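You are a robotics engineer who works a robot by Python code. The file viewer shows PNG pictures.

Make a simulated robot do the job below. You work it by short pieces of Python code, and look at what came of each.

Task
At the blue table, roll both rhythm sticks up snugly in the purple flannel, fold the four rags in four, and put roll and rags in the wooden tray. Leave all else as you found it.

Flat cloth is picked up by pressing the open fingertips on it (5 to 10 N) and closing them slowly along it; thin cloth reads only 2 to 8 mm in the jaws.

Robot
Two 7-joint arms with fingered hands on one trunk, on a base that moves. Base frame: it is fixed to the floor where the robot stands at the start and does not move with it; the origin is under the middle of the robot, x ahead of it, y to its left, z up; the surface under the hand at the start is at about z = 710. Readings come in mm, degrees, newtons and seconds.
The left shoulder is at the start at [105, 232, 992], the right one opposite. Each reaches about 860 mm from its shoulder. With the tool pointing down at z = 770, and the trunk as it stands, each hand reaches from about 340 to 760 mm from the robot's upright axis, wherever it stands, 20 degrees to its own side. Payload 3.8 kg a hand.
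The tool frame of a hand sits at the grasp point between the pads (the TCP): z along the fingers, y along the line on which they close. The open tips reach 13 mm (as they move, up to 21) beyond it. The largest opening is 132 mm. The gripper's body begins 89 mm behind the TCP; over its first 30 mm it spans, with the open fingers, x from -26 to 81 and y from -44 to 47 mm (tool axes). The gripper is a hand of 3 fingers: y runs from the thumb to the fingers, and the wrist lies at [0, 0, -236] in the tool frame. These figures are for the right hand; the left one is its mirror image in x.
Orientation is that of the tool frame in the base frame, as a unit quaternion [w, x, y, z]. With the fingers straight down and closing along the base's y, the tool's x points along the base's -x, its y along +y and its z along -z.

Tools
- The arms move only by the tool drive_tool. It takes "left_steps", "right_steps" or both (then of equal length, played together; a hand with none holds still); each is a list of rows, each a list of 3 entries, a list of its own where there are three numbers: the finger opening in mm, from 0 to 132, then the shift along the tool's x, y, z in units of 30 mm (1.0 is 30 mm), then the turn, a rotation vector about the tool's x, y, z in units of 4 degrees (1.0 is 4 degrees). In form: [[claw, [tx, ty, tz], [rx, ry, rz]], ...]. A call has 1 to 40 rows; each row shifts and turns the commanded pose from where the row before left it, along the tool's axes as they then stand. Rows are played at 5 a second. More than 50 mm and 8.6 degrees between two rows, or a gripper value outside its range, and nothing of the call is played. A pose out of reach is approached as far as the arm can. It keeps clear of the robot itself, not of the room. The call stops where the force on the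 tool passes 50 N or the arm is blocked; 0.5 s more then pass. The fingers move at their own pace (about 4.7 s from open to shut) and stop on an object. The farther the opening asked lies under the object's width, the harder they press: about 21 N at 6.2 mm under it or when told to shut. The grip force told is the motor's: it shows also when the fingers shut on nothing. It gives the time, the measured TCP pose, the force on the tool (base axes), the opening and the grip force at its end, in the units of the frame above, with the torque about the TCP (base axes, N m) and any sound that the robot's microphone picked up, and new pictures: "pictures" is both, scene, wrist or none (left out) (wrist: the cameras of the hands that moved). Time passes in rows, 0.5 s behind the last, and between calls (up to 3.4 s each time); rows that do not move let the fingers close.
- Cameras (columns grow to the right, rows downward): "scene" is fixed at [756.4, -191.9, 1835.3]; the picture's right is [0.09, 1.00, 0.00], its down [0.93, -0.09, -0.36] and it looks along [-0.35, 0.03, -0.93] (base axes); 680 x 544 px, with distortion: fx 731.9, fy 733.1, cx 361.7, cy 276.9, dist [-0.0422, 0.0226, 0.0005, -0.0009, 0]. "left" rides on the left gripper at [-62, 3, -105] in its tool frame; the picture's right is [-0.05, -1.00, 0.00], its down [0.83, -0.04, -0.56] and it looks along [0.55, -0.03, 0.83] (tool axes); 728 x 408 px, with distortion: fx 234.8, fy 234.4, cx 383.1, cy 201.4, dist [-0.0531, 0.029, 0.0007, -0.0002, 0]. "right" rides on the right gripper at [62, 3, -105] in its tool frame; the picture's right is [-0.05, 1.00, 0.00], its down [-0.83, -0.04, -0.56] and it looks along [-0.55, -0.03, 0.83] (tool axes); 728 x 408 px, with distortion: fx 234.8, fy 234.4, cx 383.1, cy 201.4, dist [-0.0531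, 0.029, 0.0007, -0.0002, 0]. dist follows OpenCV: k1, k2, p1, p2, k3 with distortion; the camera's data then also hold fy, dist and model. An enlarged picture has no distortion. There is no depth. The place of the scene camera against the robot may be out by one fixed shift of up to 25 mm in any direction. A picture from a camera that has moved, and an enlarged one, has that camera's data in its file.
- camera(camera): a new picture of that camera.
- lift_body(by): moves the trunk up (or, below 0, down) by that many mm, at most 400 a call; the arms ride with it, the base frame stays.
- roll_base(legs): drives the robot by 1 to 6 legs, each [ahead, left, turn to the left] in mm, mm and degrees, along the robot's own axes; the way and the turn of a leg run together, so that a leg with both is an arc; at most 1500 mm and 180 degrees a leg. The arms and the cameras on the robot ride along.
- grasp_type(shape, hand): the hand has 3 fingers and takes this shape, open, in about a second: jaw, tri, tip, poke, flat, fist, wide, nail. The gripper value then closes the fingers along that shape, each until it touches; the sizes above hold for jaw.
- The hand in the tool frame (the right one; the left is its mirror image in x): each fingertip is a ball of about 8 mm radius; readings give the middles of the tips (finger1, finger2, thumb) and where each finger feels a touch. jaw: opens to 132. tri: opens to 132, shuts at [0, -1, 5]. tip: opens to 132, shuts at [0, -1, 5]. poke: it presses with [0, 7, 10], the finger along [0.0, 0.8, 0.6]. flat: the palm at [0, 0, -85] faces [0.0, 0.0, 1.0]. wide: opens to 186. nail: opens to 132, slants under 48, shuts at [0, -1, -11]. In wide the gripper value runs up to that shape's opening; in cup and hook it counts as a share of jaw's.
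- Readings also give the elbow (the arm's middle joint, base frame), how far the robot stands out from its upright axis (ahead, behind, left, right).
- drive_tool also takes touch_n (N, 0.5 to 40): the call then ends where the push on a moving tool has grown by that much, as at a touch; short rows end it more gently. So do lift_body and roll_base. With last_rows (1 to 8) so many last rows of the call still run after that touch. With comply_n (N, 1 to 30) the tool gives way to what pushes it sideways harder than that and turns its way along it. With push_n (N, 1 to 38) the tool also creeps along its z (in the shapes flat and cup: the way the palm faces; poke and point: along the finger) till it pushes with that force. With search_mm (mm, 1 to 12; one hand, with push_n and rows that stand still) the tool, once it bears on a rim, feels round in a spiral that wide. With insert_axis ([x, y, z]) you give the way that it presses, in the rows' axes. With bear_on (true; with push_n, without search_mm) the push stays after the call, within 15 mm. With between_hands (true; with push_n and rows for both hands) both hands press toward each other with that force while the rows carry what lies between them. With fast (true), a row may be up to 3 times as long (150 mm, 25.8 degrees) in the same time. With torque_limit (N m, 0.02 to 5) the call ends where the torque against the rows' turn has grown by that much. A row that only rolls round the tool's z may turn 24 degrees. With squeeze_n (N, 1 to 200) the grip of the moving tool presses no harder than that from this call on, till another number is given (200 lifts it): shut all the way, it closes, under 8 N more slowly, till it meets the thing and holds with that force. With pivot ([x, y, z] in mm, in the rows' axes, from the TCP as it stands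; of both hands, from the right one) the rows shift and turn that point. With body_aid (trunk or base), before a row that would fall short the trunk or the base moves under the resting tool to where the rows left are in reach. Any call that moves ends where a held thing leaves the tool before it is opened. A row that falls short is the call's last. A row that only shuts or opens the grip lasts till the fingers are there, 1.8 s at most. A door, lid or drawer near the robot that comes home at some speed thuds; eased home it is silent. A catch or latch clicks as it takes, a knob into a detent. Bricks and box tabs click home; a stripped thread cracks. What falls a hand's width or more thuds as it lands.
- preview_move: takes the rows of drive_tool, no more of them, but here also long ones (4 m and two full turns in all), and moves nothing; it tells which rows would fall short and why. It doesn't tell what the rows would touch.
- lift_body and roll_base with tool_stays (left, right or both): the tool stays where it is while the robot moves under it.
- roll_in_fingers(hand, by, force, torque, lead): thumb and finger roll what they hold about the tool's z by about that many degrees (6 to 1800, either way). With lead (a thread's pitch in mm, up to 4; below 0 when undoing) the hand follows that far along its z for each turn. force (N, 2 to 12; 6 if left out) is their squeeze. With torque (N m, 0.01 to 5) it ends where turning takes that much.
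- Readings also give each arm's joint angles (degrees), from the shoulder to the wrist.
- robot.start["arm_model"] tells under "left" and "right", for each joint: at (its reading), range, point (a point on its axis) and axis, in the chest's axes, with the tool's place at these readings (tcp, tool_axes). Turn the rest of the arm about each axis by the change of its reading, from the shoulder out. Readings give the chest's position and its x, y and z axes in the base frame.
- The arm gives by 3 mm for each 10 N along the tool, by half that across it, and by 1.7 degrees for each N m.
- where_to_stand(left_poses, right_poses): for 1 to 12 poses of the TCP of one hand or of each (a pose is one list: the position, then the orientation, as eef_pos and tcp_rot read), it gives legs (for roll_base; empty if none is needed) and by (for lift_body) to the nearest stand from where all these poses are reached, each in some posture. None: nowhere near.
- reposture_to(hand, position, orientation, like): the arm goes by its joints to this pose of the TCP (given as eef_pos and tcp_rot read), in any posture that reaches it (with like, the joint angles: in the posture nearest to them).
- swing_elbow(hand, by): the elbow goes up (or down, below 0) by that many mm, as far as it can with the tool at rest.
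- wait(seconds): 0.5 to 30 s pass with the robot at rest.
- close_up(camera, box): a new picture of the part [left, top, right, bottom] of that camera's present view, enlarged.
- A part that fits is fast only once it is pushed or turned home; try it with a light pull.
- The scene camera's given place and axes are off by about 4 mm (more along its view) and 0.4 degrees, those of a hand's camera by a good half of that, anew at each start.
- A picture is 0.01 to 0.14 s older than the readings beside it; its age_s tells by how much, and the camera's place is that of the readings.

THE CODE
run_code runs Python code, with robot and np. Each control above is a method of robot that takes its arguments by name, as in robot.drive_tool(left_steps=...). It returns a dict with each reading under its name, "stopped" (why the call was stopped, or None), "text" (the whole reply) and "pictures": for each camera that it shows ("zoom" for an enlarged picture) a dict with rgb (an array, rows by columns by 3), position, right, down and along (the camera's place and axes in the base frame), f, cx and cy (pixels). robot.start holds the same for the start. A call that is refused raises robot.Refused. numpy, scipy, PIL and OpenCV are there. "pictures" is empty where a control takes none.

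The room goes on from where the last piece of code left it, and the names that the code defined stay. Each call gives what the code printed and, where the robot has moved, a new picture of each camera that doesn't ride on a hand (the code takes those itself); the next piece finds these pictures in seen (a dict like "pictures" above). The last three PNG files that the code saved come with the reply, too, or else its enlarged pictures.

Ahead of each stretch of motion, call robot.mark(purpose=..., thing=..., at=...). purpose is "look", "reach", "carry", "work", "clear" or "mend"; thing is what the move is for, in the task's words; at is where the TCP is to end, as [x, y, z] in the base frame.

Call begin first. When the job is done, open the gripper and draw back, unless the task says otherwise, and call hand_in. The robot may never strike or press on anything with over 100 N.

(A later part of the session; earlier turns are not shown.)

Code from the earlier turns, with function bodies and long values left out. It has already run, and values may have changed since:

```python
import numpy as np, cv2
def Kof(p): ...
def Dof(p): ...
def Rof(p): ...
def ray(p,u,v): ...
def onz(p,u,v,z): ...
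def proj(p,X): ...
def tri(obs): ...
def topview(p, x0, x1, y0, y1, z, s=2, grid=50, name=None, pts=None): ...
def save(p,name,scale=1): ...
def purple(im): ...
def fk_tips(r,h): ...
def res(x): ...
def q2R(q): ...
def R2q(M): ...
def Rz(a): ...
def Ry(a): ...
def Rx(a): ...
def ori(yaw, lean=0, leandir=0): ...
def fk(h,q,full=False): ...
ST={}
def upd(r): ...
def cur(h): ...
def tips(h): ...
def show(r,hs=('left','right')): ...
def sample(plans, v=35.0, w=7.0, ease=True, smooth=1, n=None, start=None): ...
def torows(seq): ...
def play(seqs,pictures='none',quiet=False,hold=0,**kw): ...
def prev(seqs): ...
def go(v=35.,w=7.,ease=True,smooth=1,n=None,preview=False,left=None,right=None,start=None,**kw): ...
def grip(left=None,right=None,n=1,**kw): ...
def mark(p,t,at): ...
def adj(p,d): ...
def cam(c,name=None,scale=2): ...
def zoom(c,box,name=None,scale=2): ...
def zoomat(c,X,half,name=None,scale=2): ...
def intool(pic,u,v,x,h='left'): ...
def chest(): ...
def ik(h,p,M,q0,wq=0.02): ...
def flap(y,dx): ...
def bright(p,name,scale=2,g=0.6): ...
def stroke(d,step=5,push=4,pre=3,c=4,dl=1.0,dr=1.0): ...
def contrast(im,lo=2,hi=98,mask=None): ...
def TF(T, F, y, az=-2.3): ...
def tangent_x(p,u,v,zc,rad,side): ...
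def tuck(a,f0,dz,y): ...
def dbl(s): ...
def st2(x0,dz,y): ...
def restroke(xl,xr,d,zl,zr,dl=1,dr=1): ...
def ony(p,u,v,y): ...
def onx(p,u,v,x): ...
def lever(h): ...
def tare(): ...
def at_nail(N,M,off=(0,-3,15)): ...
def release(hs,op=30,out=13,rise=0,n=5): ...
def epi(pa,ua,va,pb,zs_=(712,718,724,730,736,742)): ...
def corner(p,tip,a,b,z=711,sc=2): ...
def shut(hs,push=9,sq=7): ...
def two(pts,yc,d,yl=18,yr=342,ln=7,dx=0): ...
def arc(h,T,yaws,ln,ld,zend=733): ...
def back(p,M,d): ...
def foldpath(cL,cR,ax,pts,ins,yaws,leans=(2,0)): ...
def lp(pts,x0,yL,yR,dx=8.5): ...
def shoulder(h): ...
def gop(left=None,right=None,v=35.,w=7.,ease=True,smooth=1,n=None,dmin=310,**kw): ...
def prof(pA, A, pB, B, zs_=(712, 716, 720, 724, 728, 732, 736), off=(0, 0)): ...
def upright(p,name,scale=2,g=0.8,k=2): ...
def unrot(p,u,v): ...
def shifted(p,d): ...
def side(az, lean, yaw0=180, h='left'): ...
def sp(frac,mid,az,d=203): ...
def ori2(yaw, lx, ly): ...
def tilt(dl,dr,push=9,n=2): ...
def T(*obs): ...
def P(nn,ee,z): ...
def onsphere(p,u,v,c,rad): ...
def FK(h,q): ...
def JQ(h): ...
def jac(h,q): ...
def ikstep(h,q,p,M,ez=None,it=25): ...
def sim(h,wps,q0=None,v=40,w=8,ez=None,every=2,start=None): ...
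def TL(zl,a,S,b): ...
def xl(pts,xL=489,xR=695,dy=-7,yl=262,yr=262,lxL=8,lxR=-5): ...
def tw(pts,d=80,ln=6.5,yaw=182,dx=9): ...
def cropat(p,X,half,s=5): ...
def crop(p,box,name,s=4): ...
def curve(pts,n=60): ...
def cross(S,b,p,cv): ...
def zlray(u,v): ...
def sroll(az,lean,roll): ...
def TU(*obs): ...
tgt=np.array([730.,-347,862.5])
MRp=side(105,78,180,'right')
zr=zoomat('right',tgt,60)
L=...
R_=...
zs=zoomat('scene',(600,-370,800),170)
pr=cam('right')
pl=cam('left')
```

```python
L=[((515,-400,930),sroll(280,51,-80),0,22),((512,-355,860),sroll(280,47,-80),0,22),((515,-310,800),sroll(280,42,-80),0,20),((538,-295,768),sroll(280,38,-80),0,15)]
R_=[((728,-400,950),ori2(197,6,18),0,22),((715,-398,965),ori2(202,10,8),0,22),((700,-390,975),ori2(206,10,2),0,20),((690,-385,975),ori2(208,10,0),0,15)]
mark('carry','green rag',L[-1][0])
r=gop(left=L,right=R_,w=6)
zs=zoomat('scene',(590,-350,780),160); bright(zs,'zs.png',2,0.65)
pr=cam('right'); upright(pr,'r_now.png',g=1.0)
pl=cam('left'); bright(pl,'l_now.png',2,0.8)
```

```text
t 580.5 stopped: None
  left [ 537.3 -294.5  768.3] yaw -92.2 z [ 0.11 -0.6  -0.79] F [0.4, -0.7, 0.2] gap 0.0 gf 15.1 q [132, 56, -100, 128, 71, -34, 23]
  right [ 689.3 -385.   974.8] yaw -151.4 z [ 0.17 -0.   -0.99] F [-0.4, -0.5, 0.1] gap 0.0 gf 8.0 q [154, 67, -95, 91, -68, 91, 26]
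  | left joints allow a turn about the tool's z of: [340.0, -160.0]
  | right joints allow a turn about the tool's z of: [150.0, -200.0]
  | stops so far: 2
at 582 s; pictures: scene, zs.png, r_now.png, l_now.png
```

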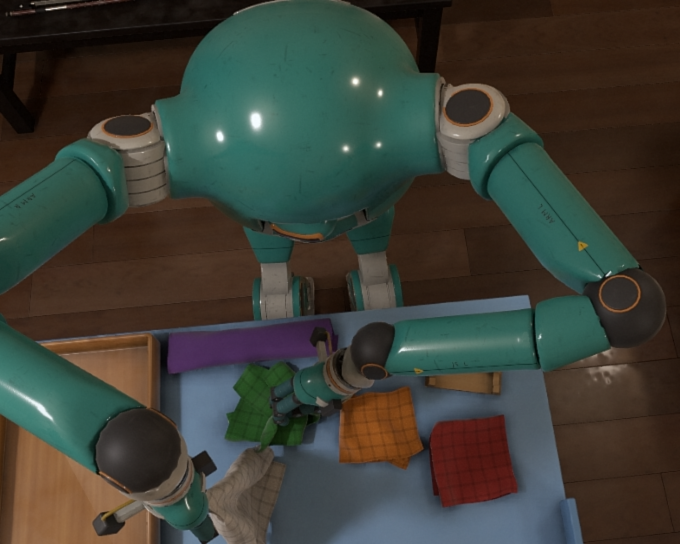

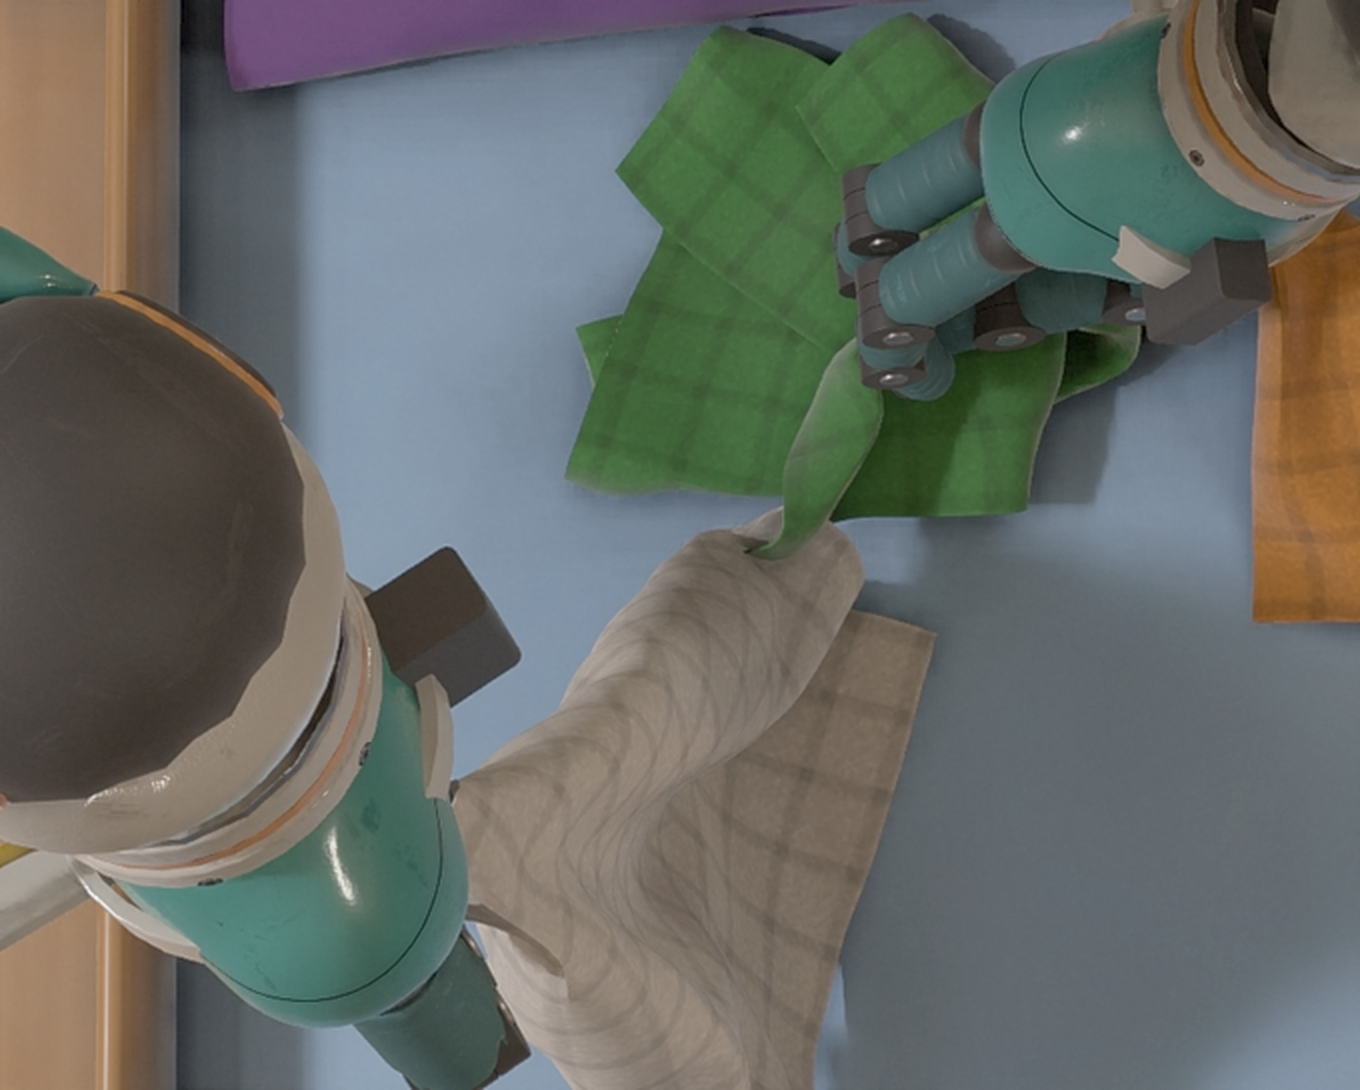

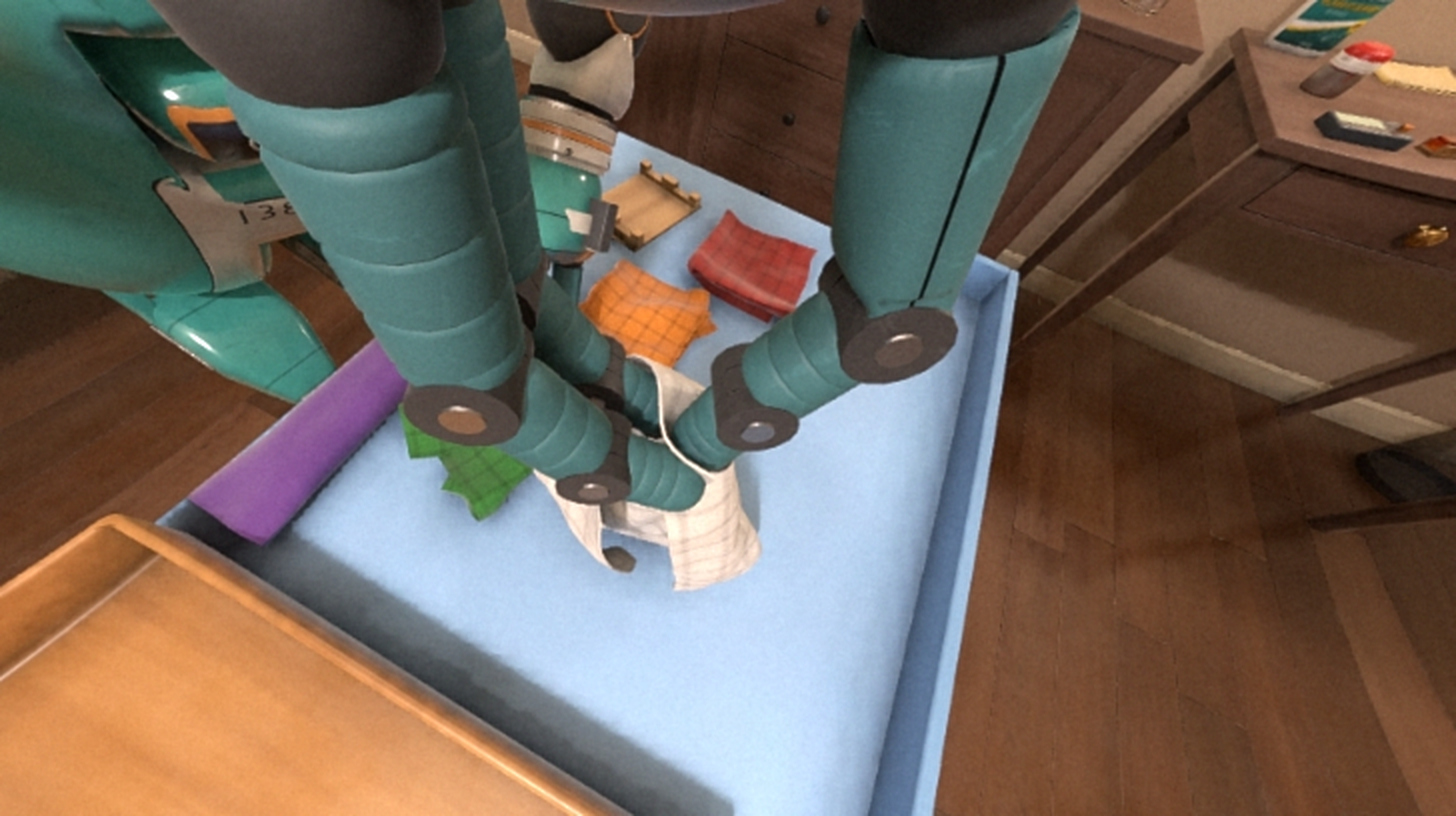

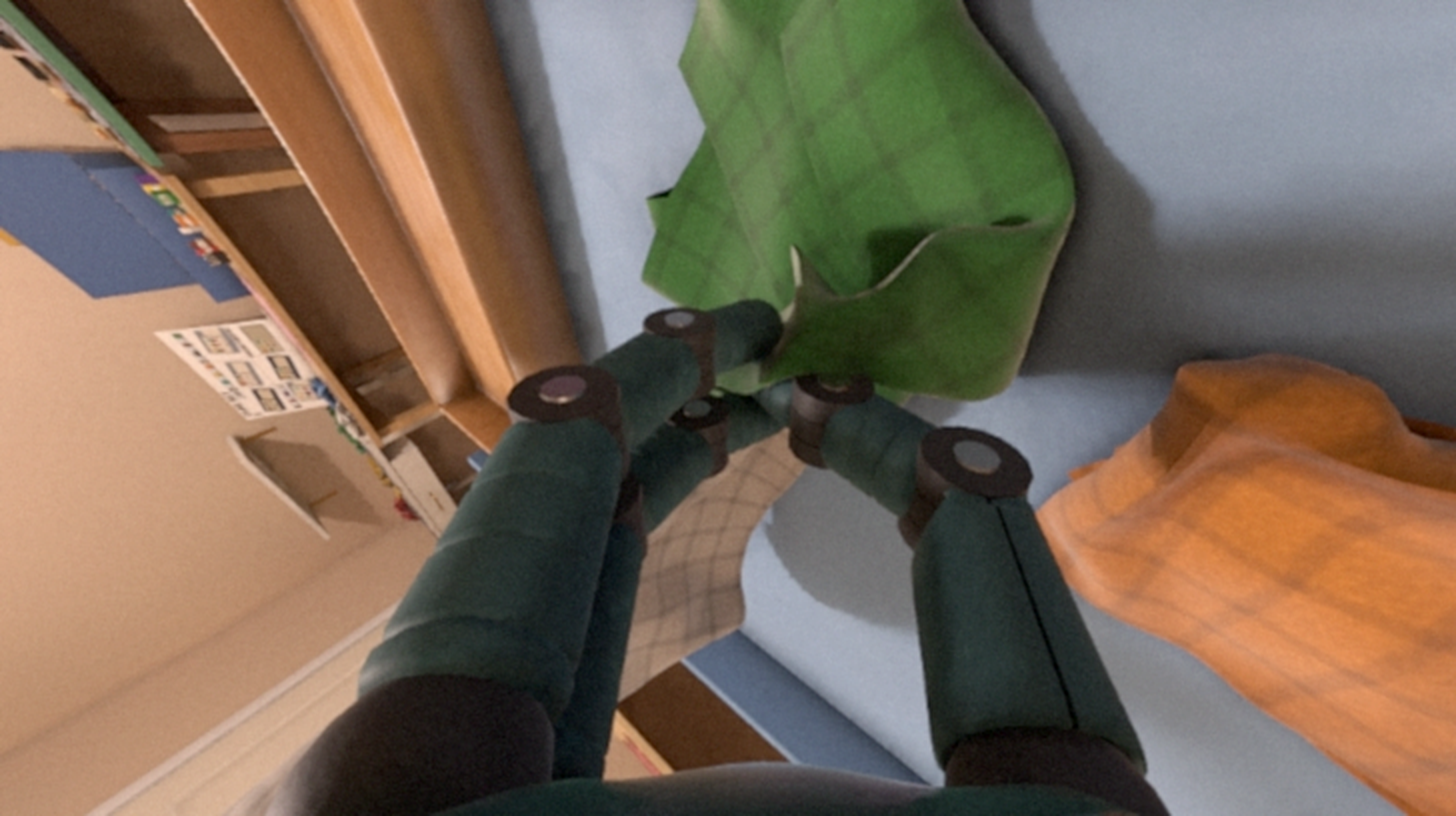

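```python
pL,ML=cur('left'); pR,MR=cur('right')
mark('clear','green rag',pL-45*ML[:,2])
r=grip(left=22,n=1)
L=[(pL-45*ML[:,2]+[0,5,5],ML,22,18),((575,-235,850),sroll(284,60,-40),22,28),((595,-225,885),side(285,78),22,28)]
R_=[((682,-382,990),ori2(195,10,0),0,18),((665,-375,1030),ori2(140,12,0),0,28),((650,-370,1055),ori2(85,12,0),0,28)]
sim('left',L,every=3); sim('right',R_,every=3)
mark('reach','white rag',L[-1][0])
r=gop(left=L,right=R_,w=6.5)
r=upd(robot.wait(seconds=1.5))
zs=zoomat('scene',(610,-340,820),150); bright(zs,'zs.png',2,0.65)
pr=cam('right'); upright(pr,'r_now.png',g=1.0)
pl=cam('left'); upright(pl,'l_now.png')
print(ST['left_elbow'],ST['right_elbow'])
```

```text
t 582.7 stopped: None
  left [ 537.1 -294.9  768.8] yaw -92.4 z [ 0.12 -0.61 -0.79] F [0.6, -0.7, 0.1] gap 21.7 gf 0.1 q [132, 56, -99, 128, 71, -34, 23]
  | left_mean force: [0.53, -0.68, 0.14]
  | right_mean force: [-0.22, -0.59, 0.24]
  | left joints allow a turn about the tool's z of: [340.0, -160.0]
  | stops so far: 2
0 [132  56 -99 128  71 -34  23] elbow [ 521.  127. 1063.] margin 16 j 4
3 [ 137   62 -100  131   80  -34   16] elbow [ 499.  157. 1088.] margin 12 j 4
6 [ 135   72 -100  135   71  -25    1] elbow [ 472.  201. 1083.] margin 9 j 4
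9 [ 135   78 -107  133   67   -8  -22] elbow [ 448.  229. 1080.] margin 10 j 4
12 [119  82 -91 134  44  -5 -27] elbow [ 434.  256. 1036.] margin 10 j 4
15 [105  83 -79 131  31   2 -35] elbow [ 425.  268. 1003.] margin 13 j 4
0 [154  67 -95  91 -68  91  26] elbow [ 459. -610. 1159.] margin 16 j 1
3 [157  67 -96  91 -66  92  46] elbow [ 452. -609. 1171.] margin 12 j 1
6 [161  67 -98  91 -65  92  69] elbow [ 444. -607. 1182.] margin 9 j 1
9 [ 164   67 -100   91  -63   92   92] elbow [ 435. -604. 1194.] margin 5 j 1
12 [ 168   66 -103   91  -61   92  115] elbow [ 428. -601. 1205.] margin 2 j 1
15 [ 171   66 -106   90  -59   92  138] elbow [ 420. -597. 1214.] margin 0 j 1
17 [ 172   65 -107   90  -58   92  149] elbow [ 416. -595. 1219.] margin -2 j 1
t 587.6 stopped: None
  left [ 596.1 -225.7  884.6] yaw -165.2 z [ 0.25 -0.95 -0.21] F [0.8, -0.6, -0.2] gap 21.8 gf 0.2 q [106, 82, -80, 130, 35, 2, -40]
  right [ 650.7 -370.6 1055.1] yaw 85.3 z [ 0.21  0.   -0.98] F [-0.1, -0.6, -0.3] gap 0.0 gf 7.6 q [163, 66, -93, 90, -64, 98, 152]
  | left joints allow a turn about the tool's z of: [240.0, -260.0]
  | right joints allow a turn about the tool's z of: [20.0, -330.0]
  | stops so far: 2
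[426.1, 266.0, 1005.0] [437.1, -603.1, 1193.0]
at 589 s; pictures: scene, zs.png, r_now.png, l_now.png
```

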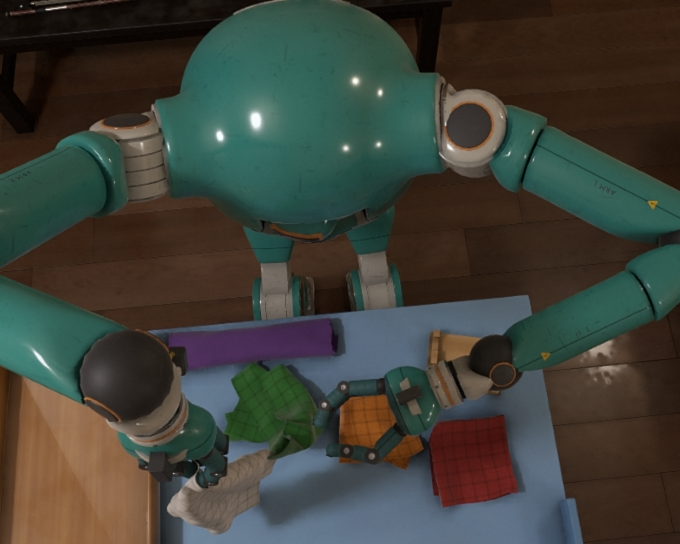

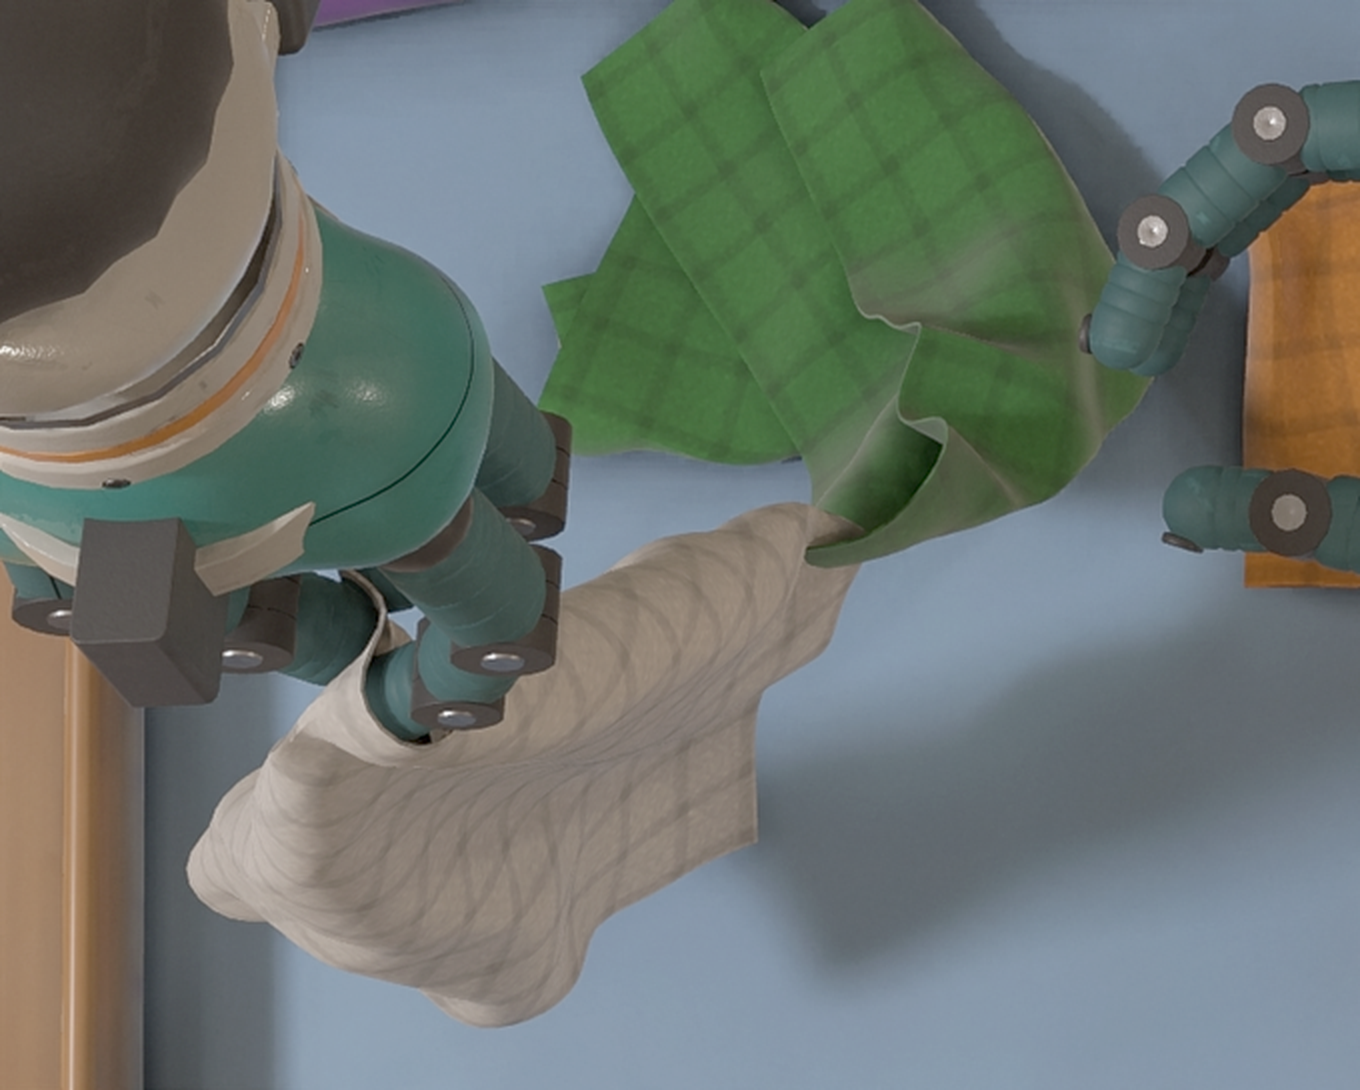

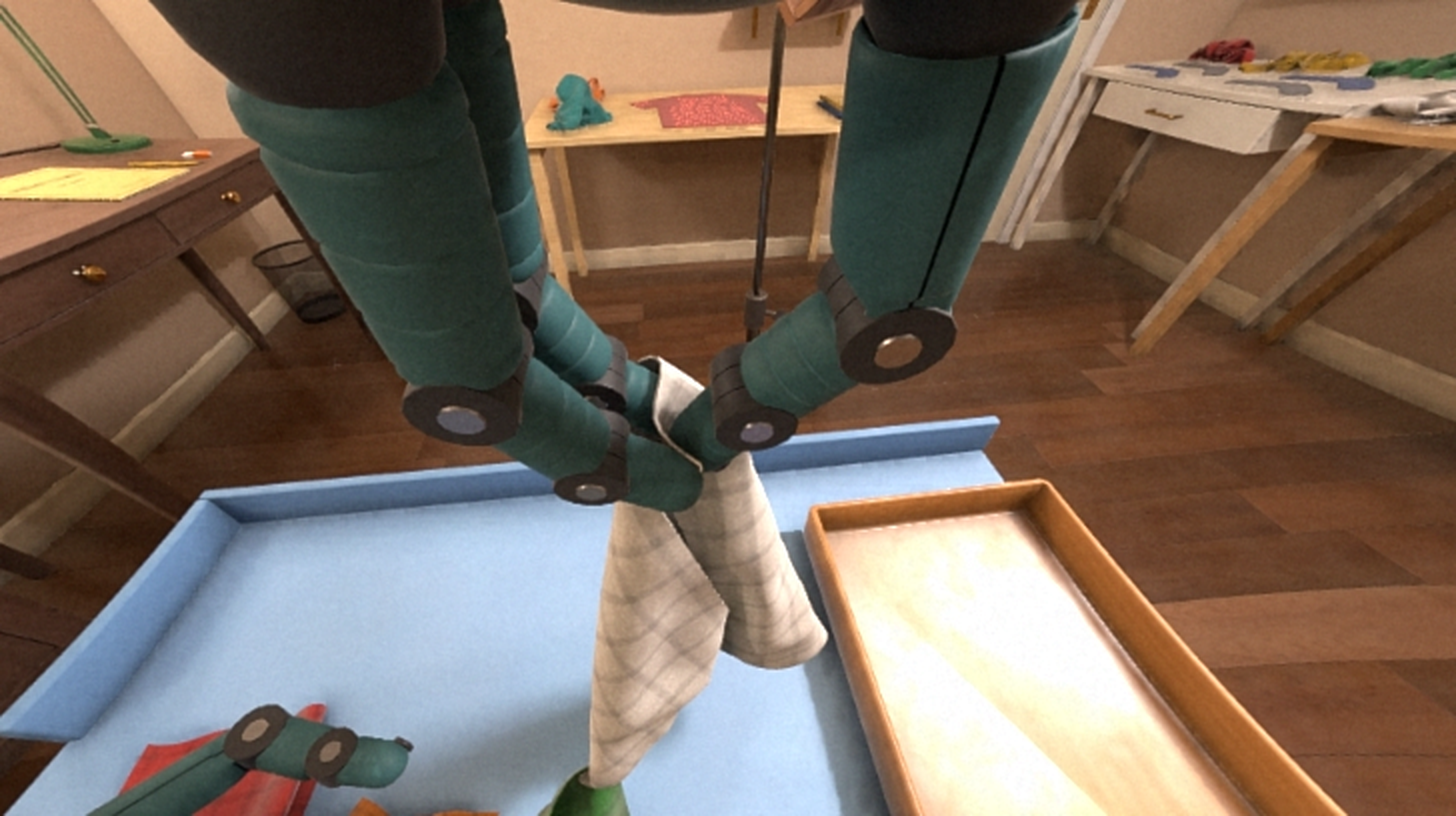

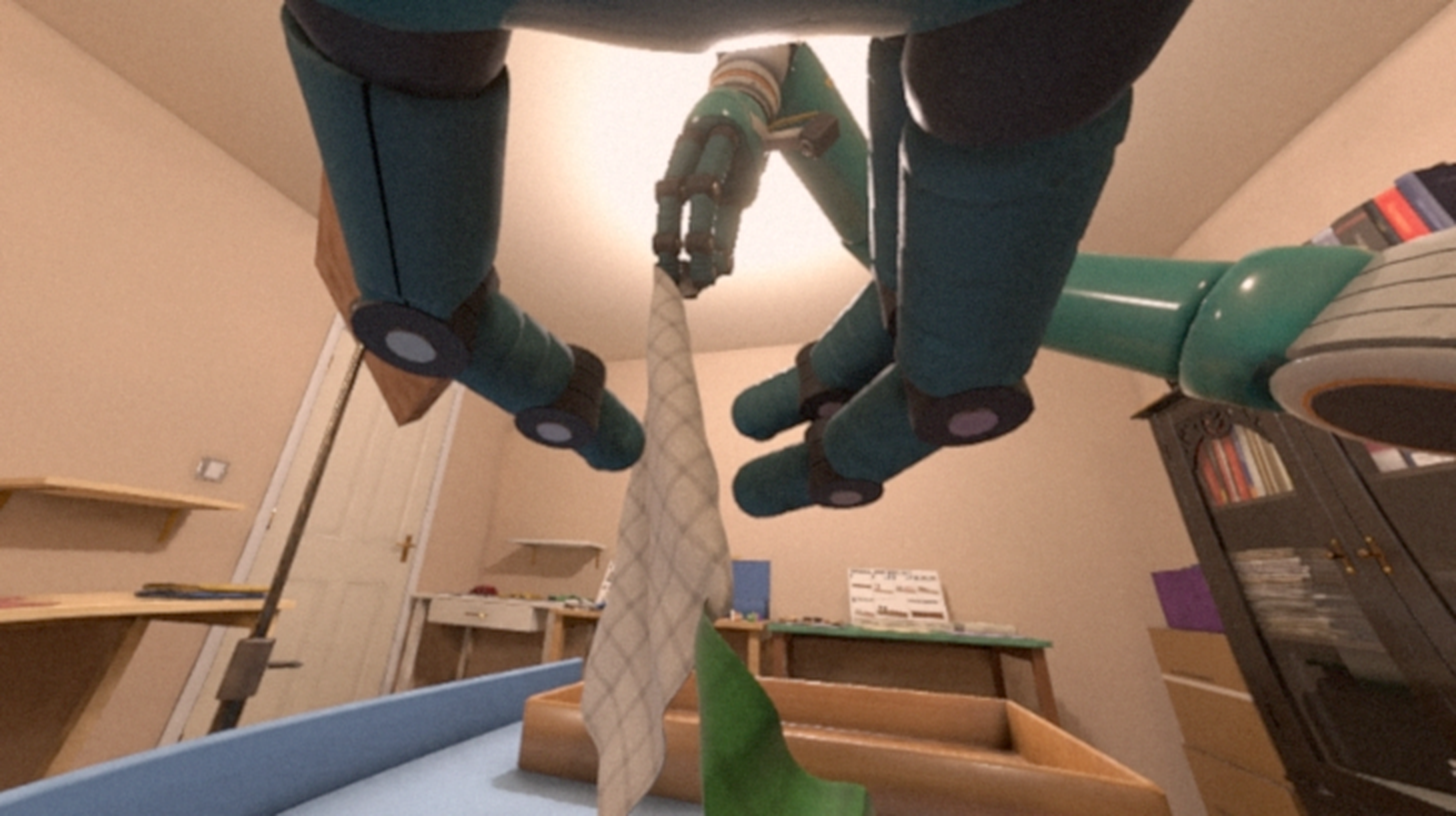

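```python
zr=zoom('right',[290,5,460,170]); upright(zr,'zr.png',g=1.0)
zl=zoomat('left',(630,-350,880),150); upright(zl,'zl.png',g=0.8)
```

```text
at 589 s; pictures: zr.png, zl.png
```

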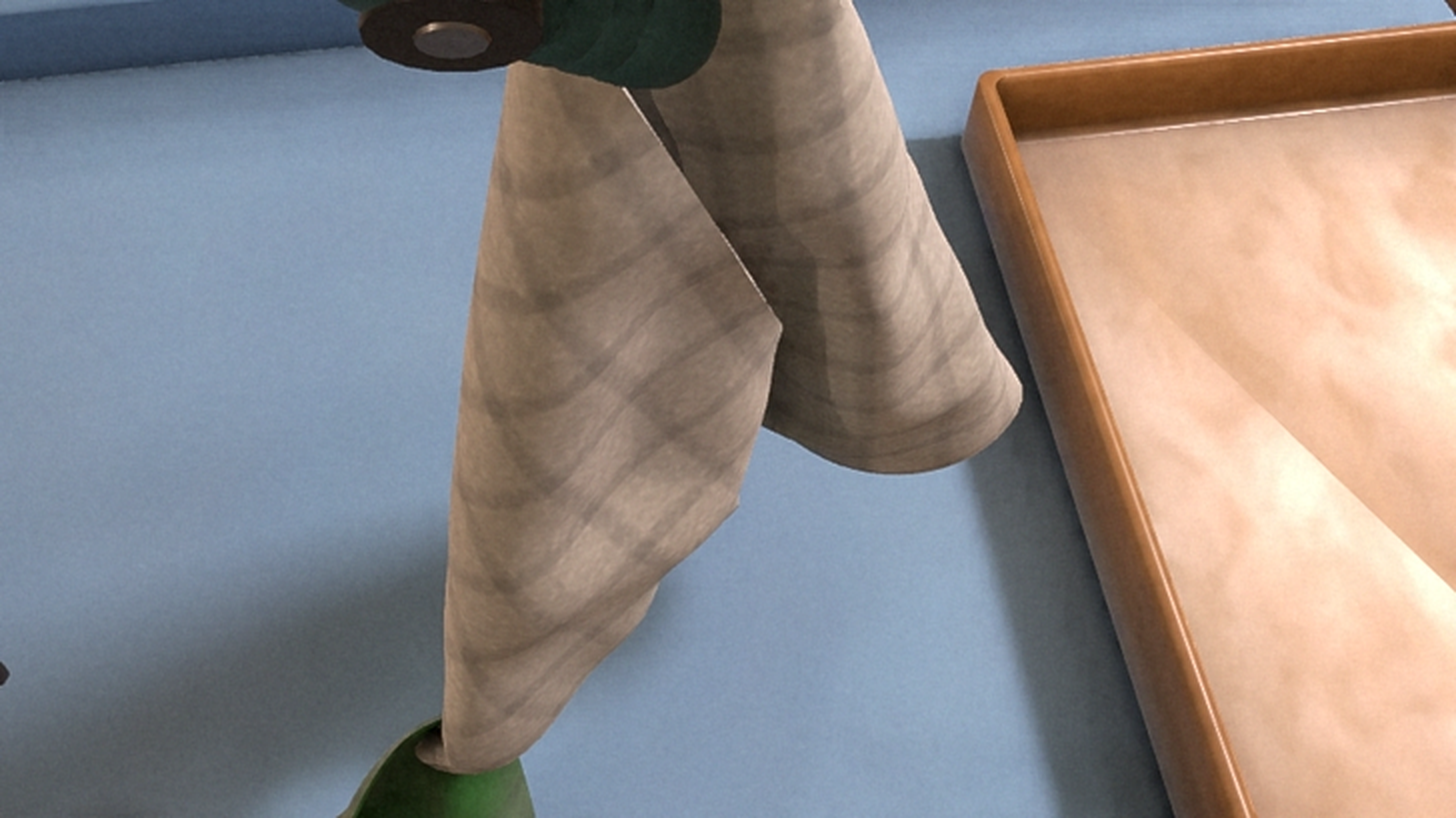

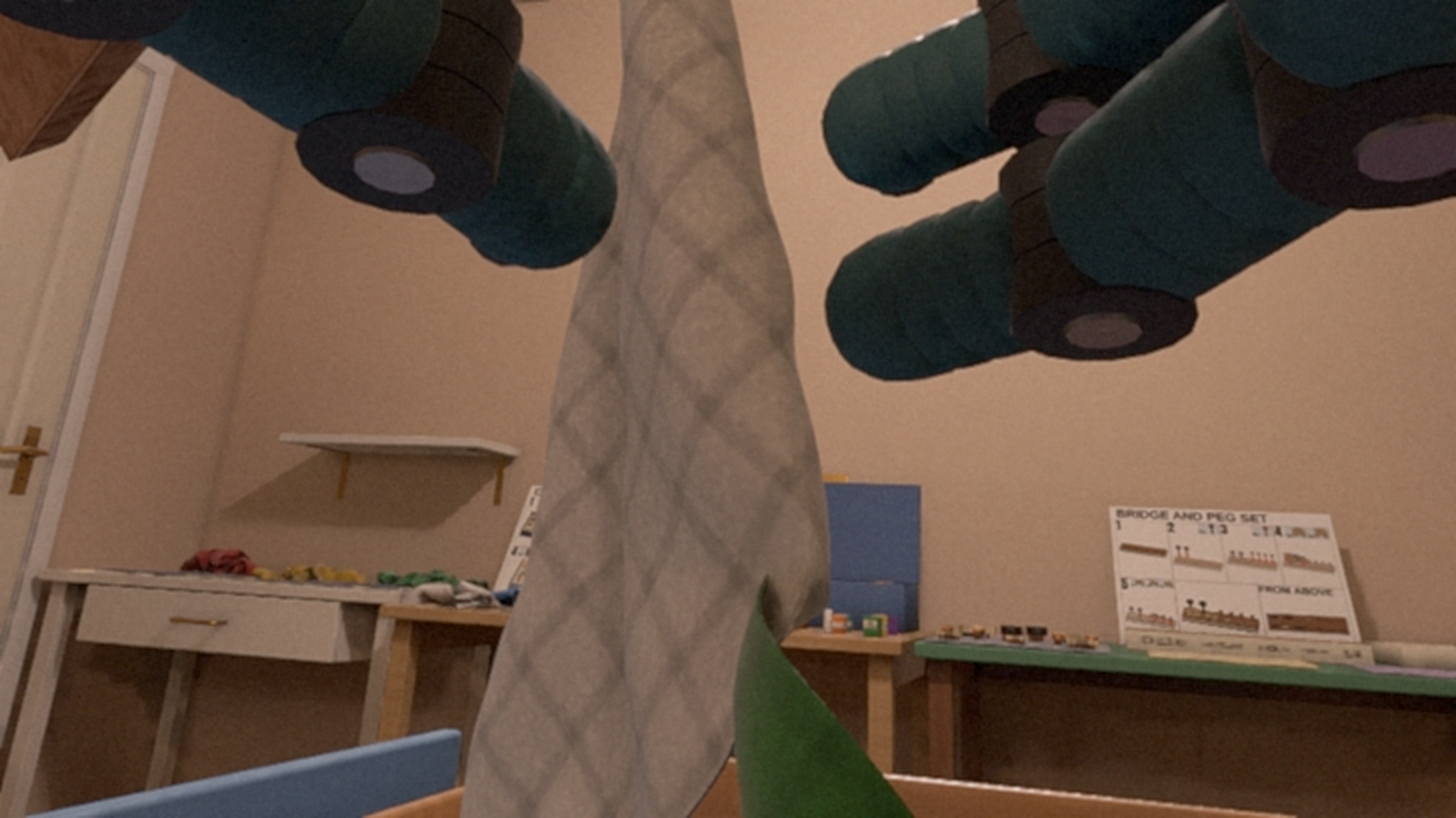

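```python
print('desk corner',TU((pr,790,22),(pl,401,425)))
print('pole collar',TU((pr,757,308),(pl,248,668)))
print(ST.get('trunk travel'),[l for l in r['text'].split('\n') if 'trunk' in l or 'stands out' in l or 'chest' in l])
```

```text
desk corner (array([1122. , -558.9, 1069.6]), [38.9, 38.9])
pole collar (array([1183.7, -542.7,  743.2]), [2.4, 2.4])
None ['trunk travel left (down, up): [-280.0, 202.0]', 'stands out: [550.0, 290.0, 560.0, 450.0]', 'chest position: [181.0, -222.8, 983.0]', 'chest axes: [[0.8322, 0.0016, -0.5545], [-0.0019, 1.0, 0.0], [0.5545, 0.001, 0.8322]]']
at 589 s; pictures: none, as the robot has not moved
```

```python
R_=[((705,-355,1150),ori2(100,30,0),0,28),((790,-335,1195),ori2(115,45,0),0,28),((785,-335,1120),ori2(125,36,0),0,24),((720,-350,1065),ori2(133,22,0),0,24),((655,-370,1060),ori2(140,12,0),0,20)]
sim('right',R_,every=4)
mark('work','white rag',R_[-1][0])
r=gop(right=R_,w=6.5)
r=upd(robot.wait(seconds=1))
zs=zoomat('scene',(640,-340,820),150); bright(zs,'zs.png',2,0.65)
pr=cam('right'); upright(pr,'r_now.png',g=1.0)
pl=cam('left'); upright(pl,'l_now.png')
print(ST['left_elbow'],ST['right_elbow'])
```

```text
0 [163  66 -93  90 -64  98 152] elbow [ 437. -603. 1193.] margin 7 j 1
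4 [167  61 -90  80 -75  97 135] elbow [ 433. -575. 1216.] margin 2 j 1
8 [166  55 -91  70 -88  85 115] elbow [ 446. -542. 1219.] margin 3 j 1
12 [161  56 -91  74 -82  88 104] elbow [ 462. -551. 1198.] margin 8 j 1
16 [160  62 -90  84 -72  95 100] elbow [ 455. -582. 1188.] margin 10 j 1
19 [160  66 -88  88 -66 101  97] elbow [ 445. -599. 1187.] margin 9 j 1
t 593.4 stopped: None
  right [ 654.9 -369.6 1059.4] yaw 139.2 z [ 0.21 -0.   -0.98] F [-0.2, -0.5, 0.2] gap 0.0 gf 8.1 q [151, 64, -74, 88, -72, 108, 100]
  | right joints allow a turn about the tool's z of: [70.0, -270.0]
  | stops so far: 2
[426.1, 266.0, 1005.0] [465.9, -599.0, 1161.2]
at 596 s; pictures: scene, zs.png, r_now.png, l_now.png
```

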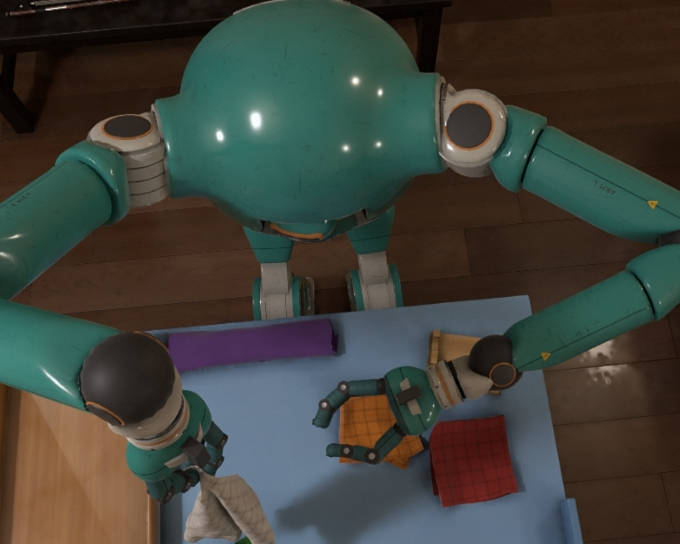

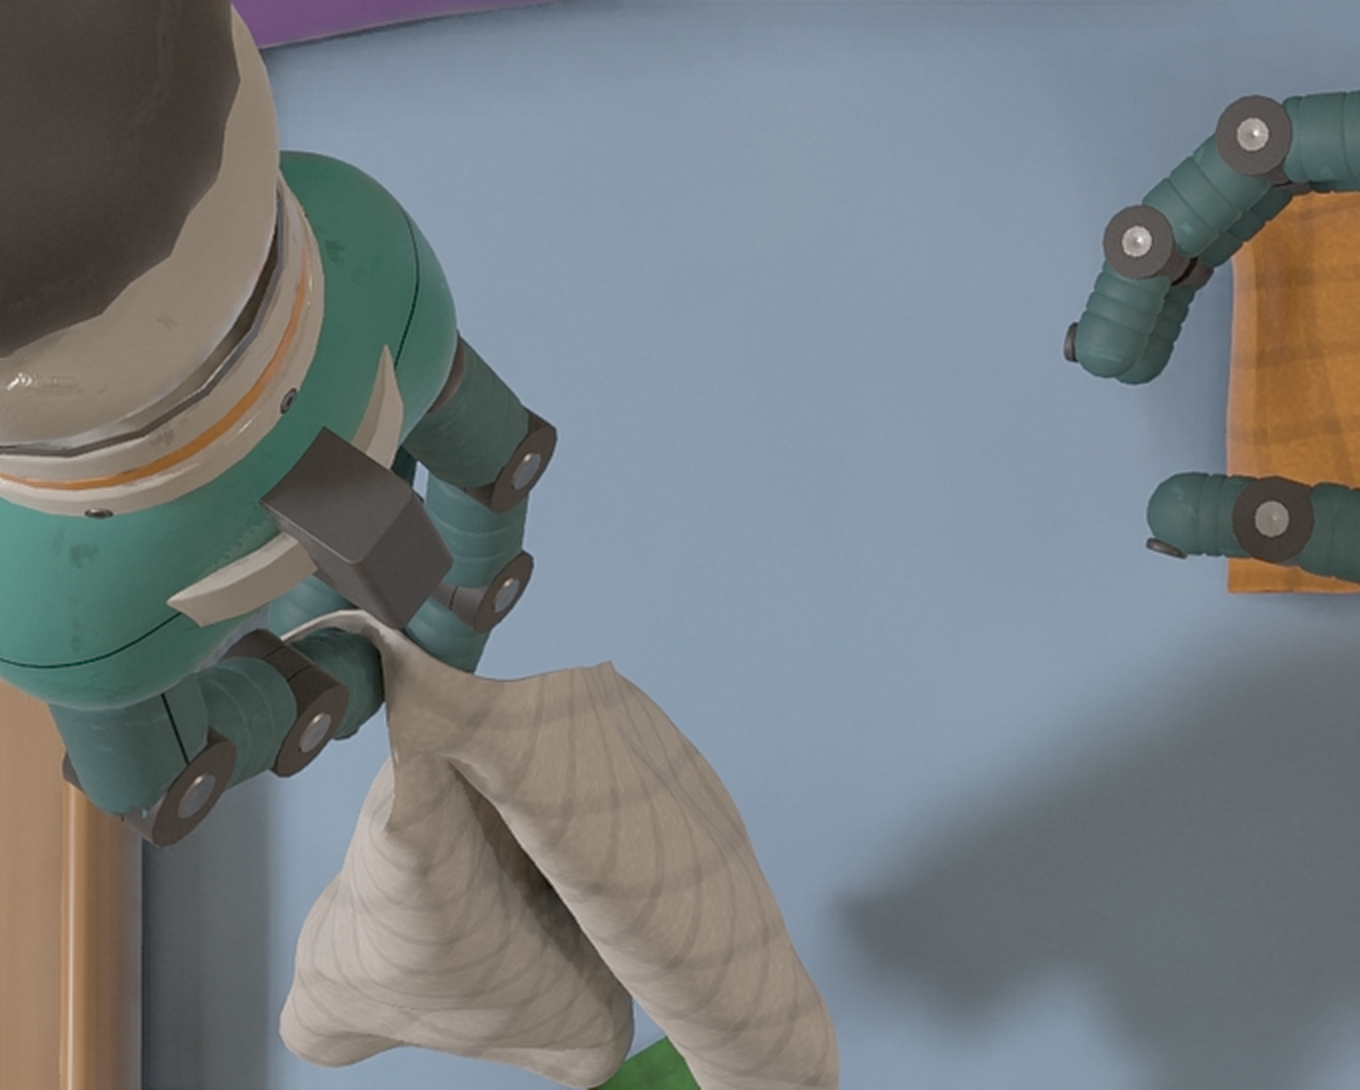

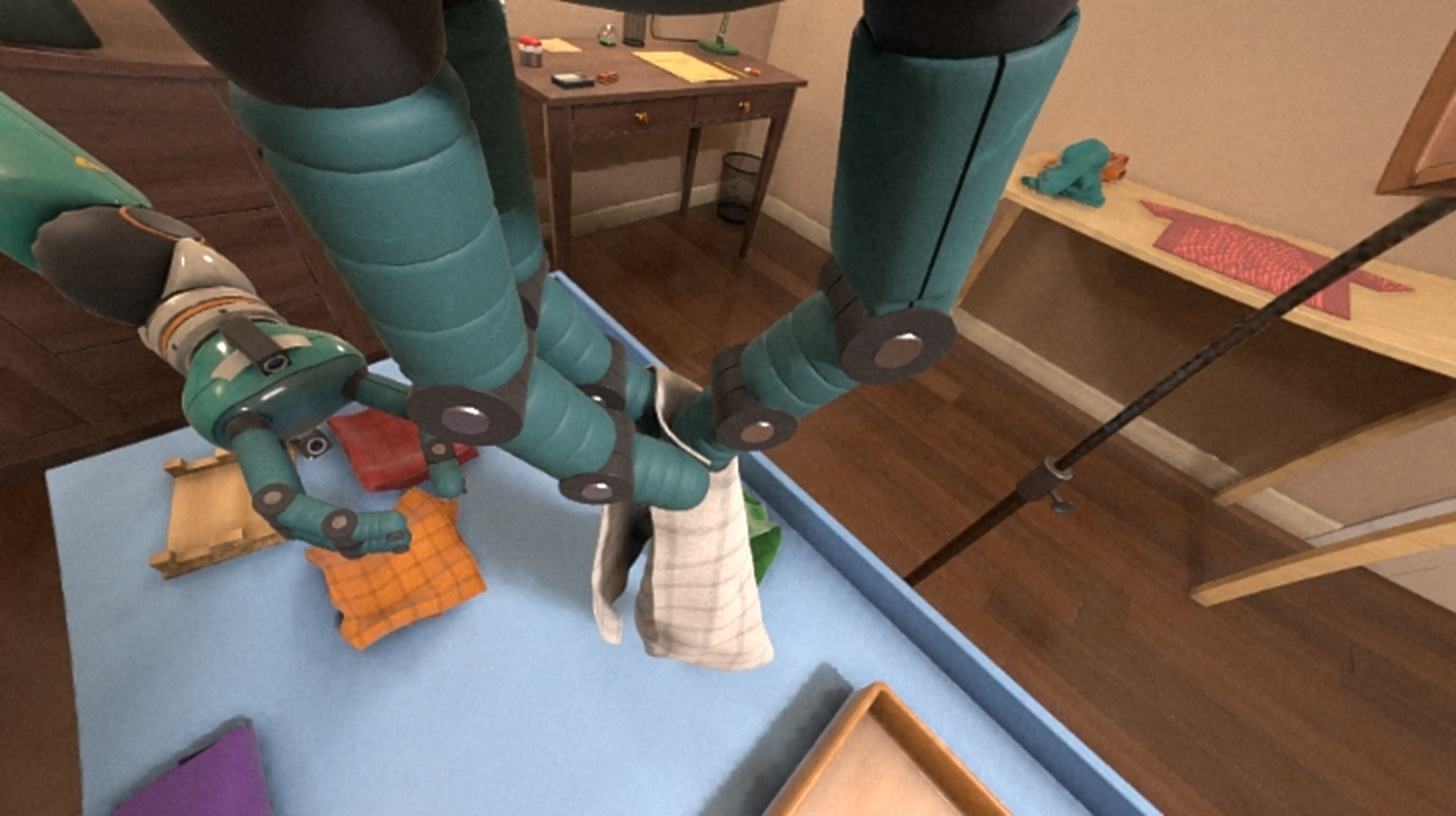

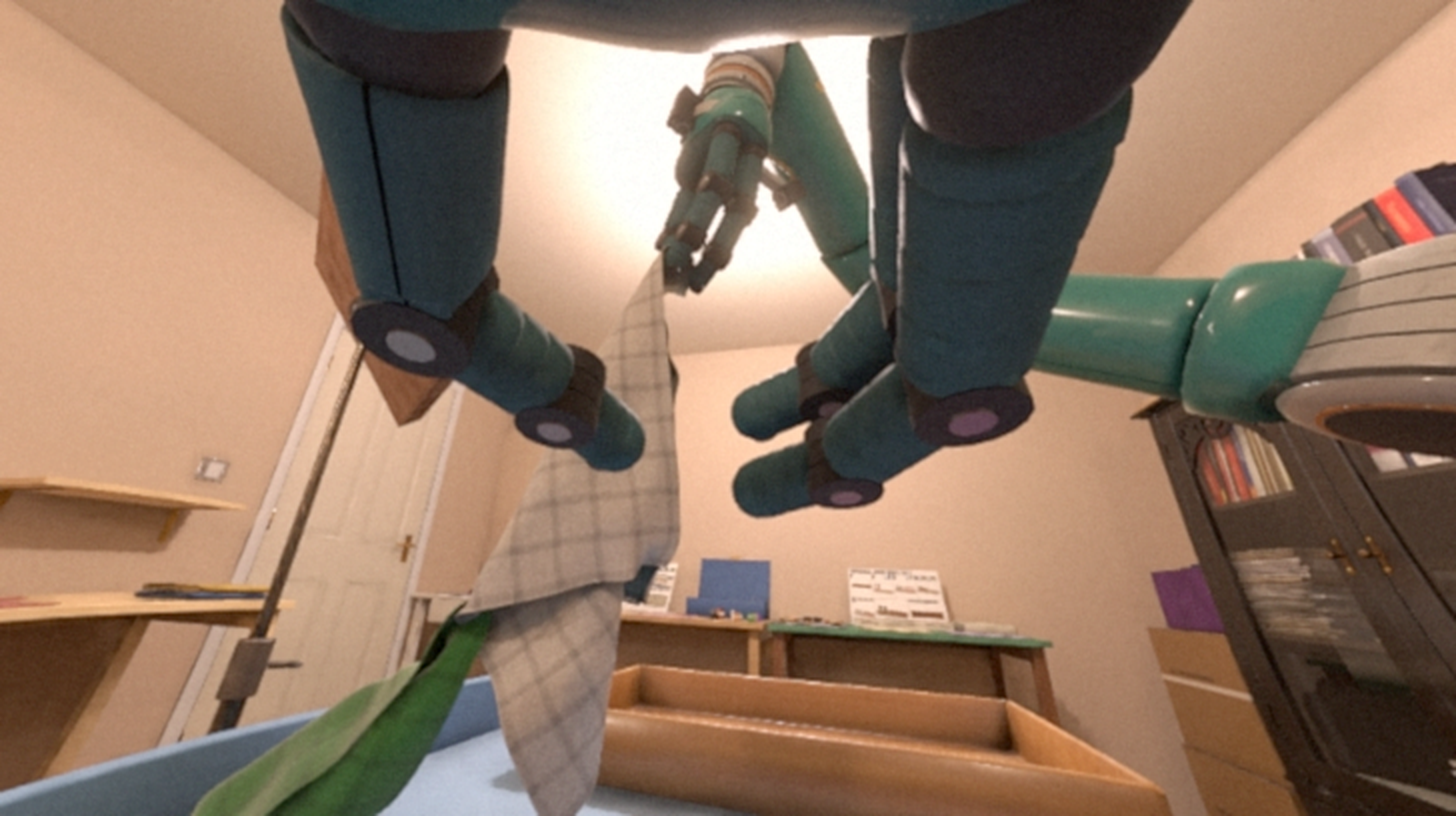

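```python
zl=zoomat('left',(655,-345,860),80); upright(zl,'zl.png',g=0.8)
zr=zoom('right',[380,60,470,170]); upright(zr,'zr.png',g=1.0)
zs=zoomat('scene',(670,-345,880),70); bright(zs,'zs.png',2,0.65)
```

```text
at 596 s; pictures: zl.png, zr.png, zs.png
```

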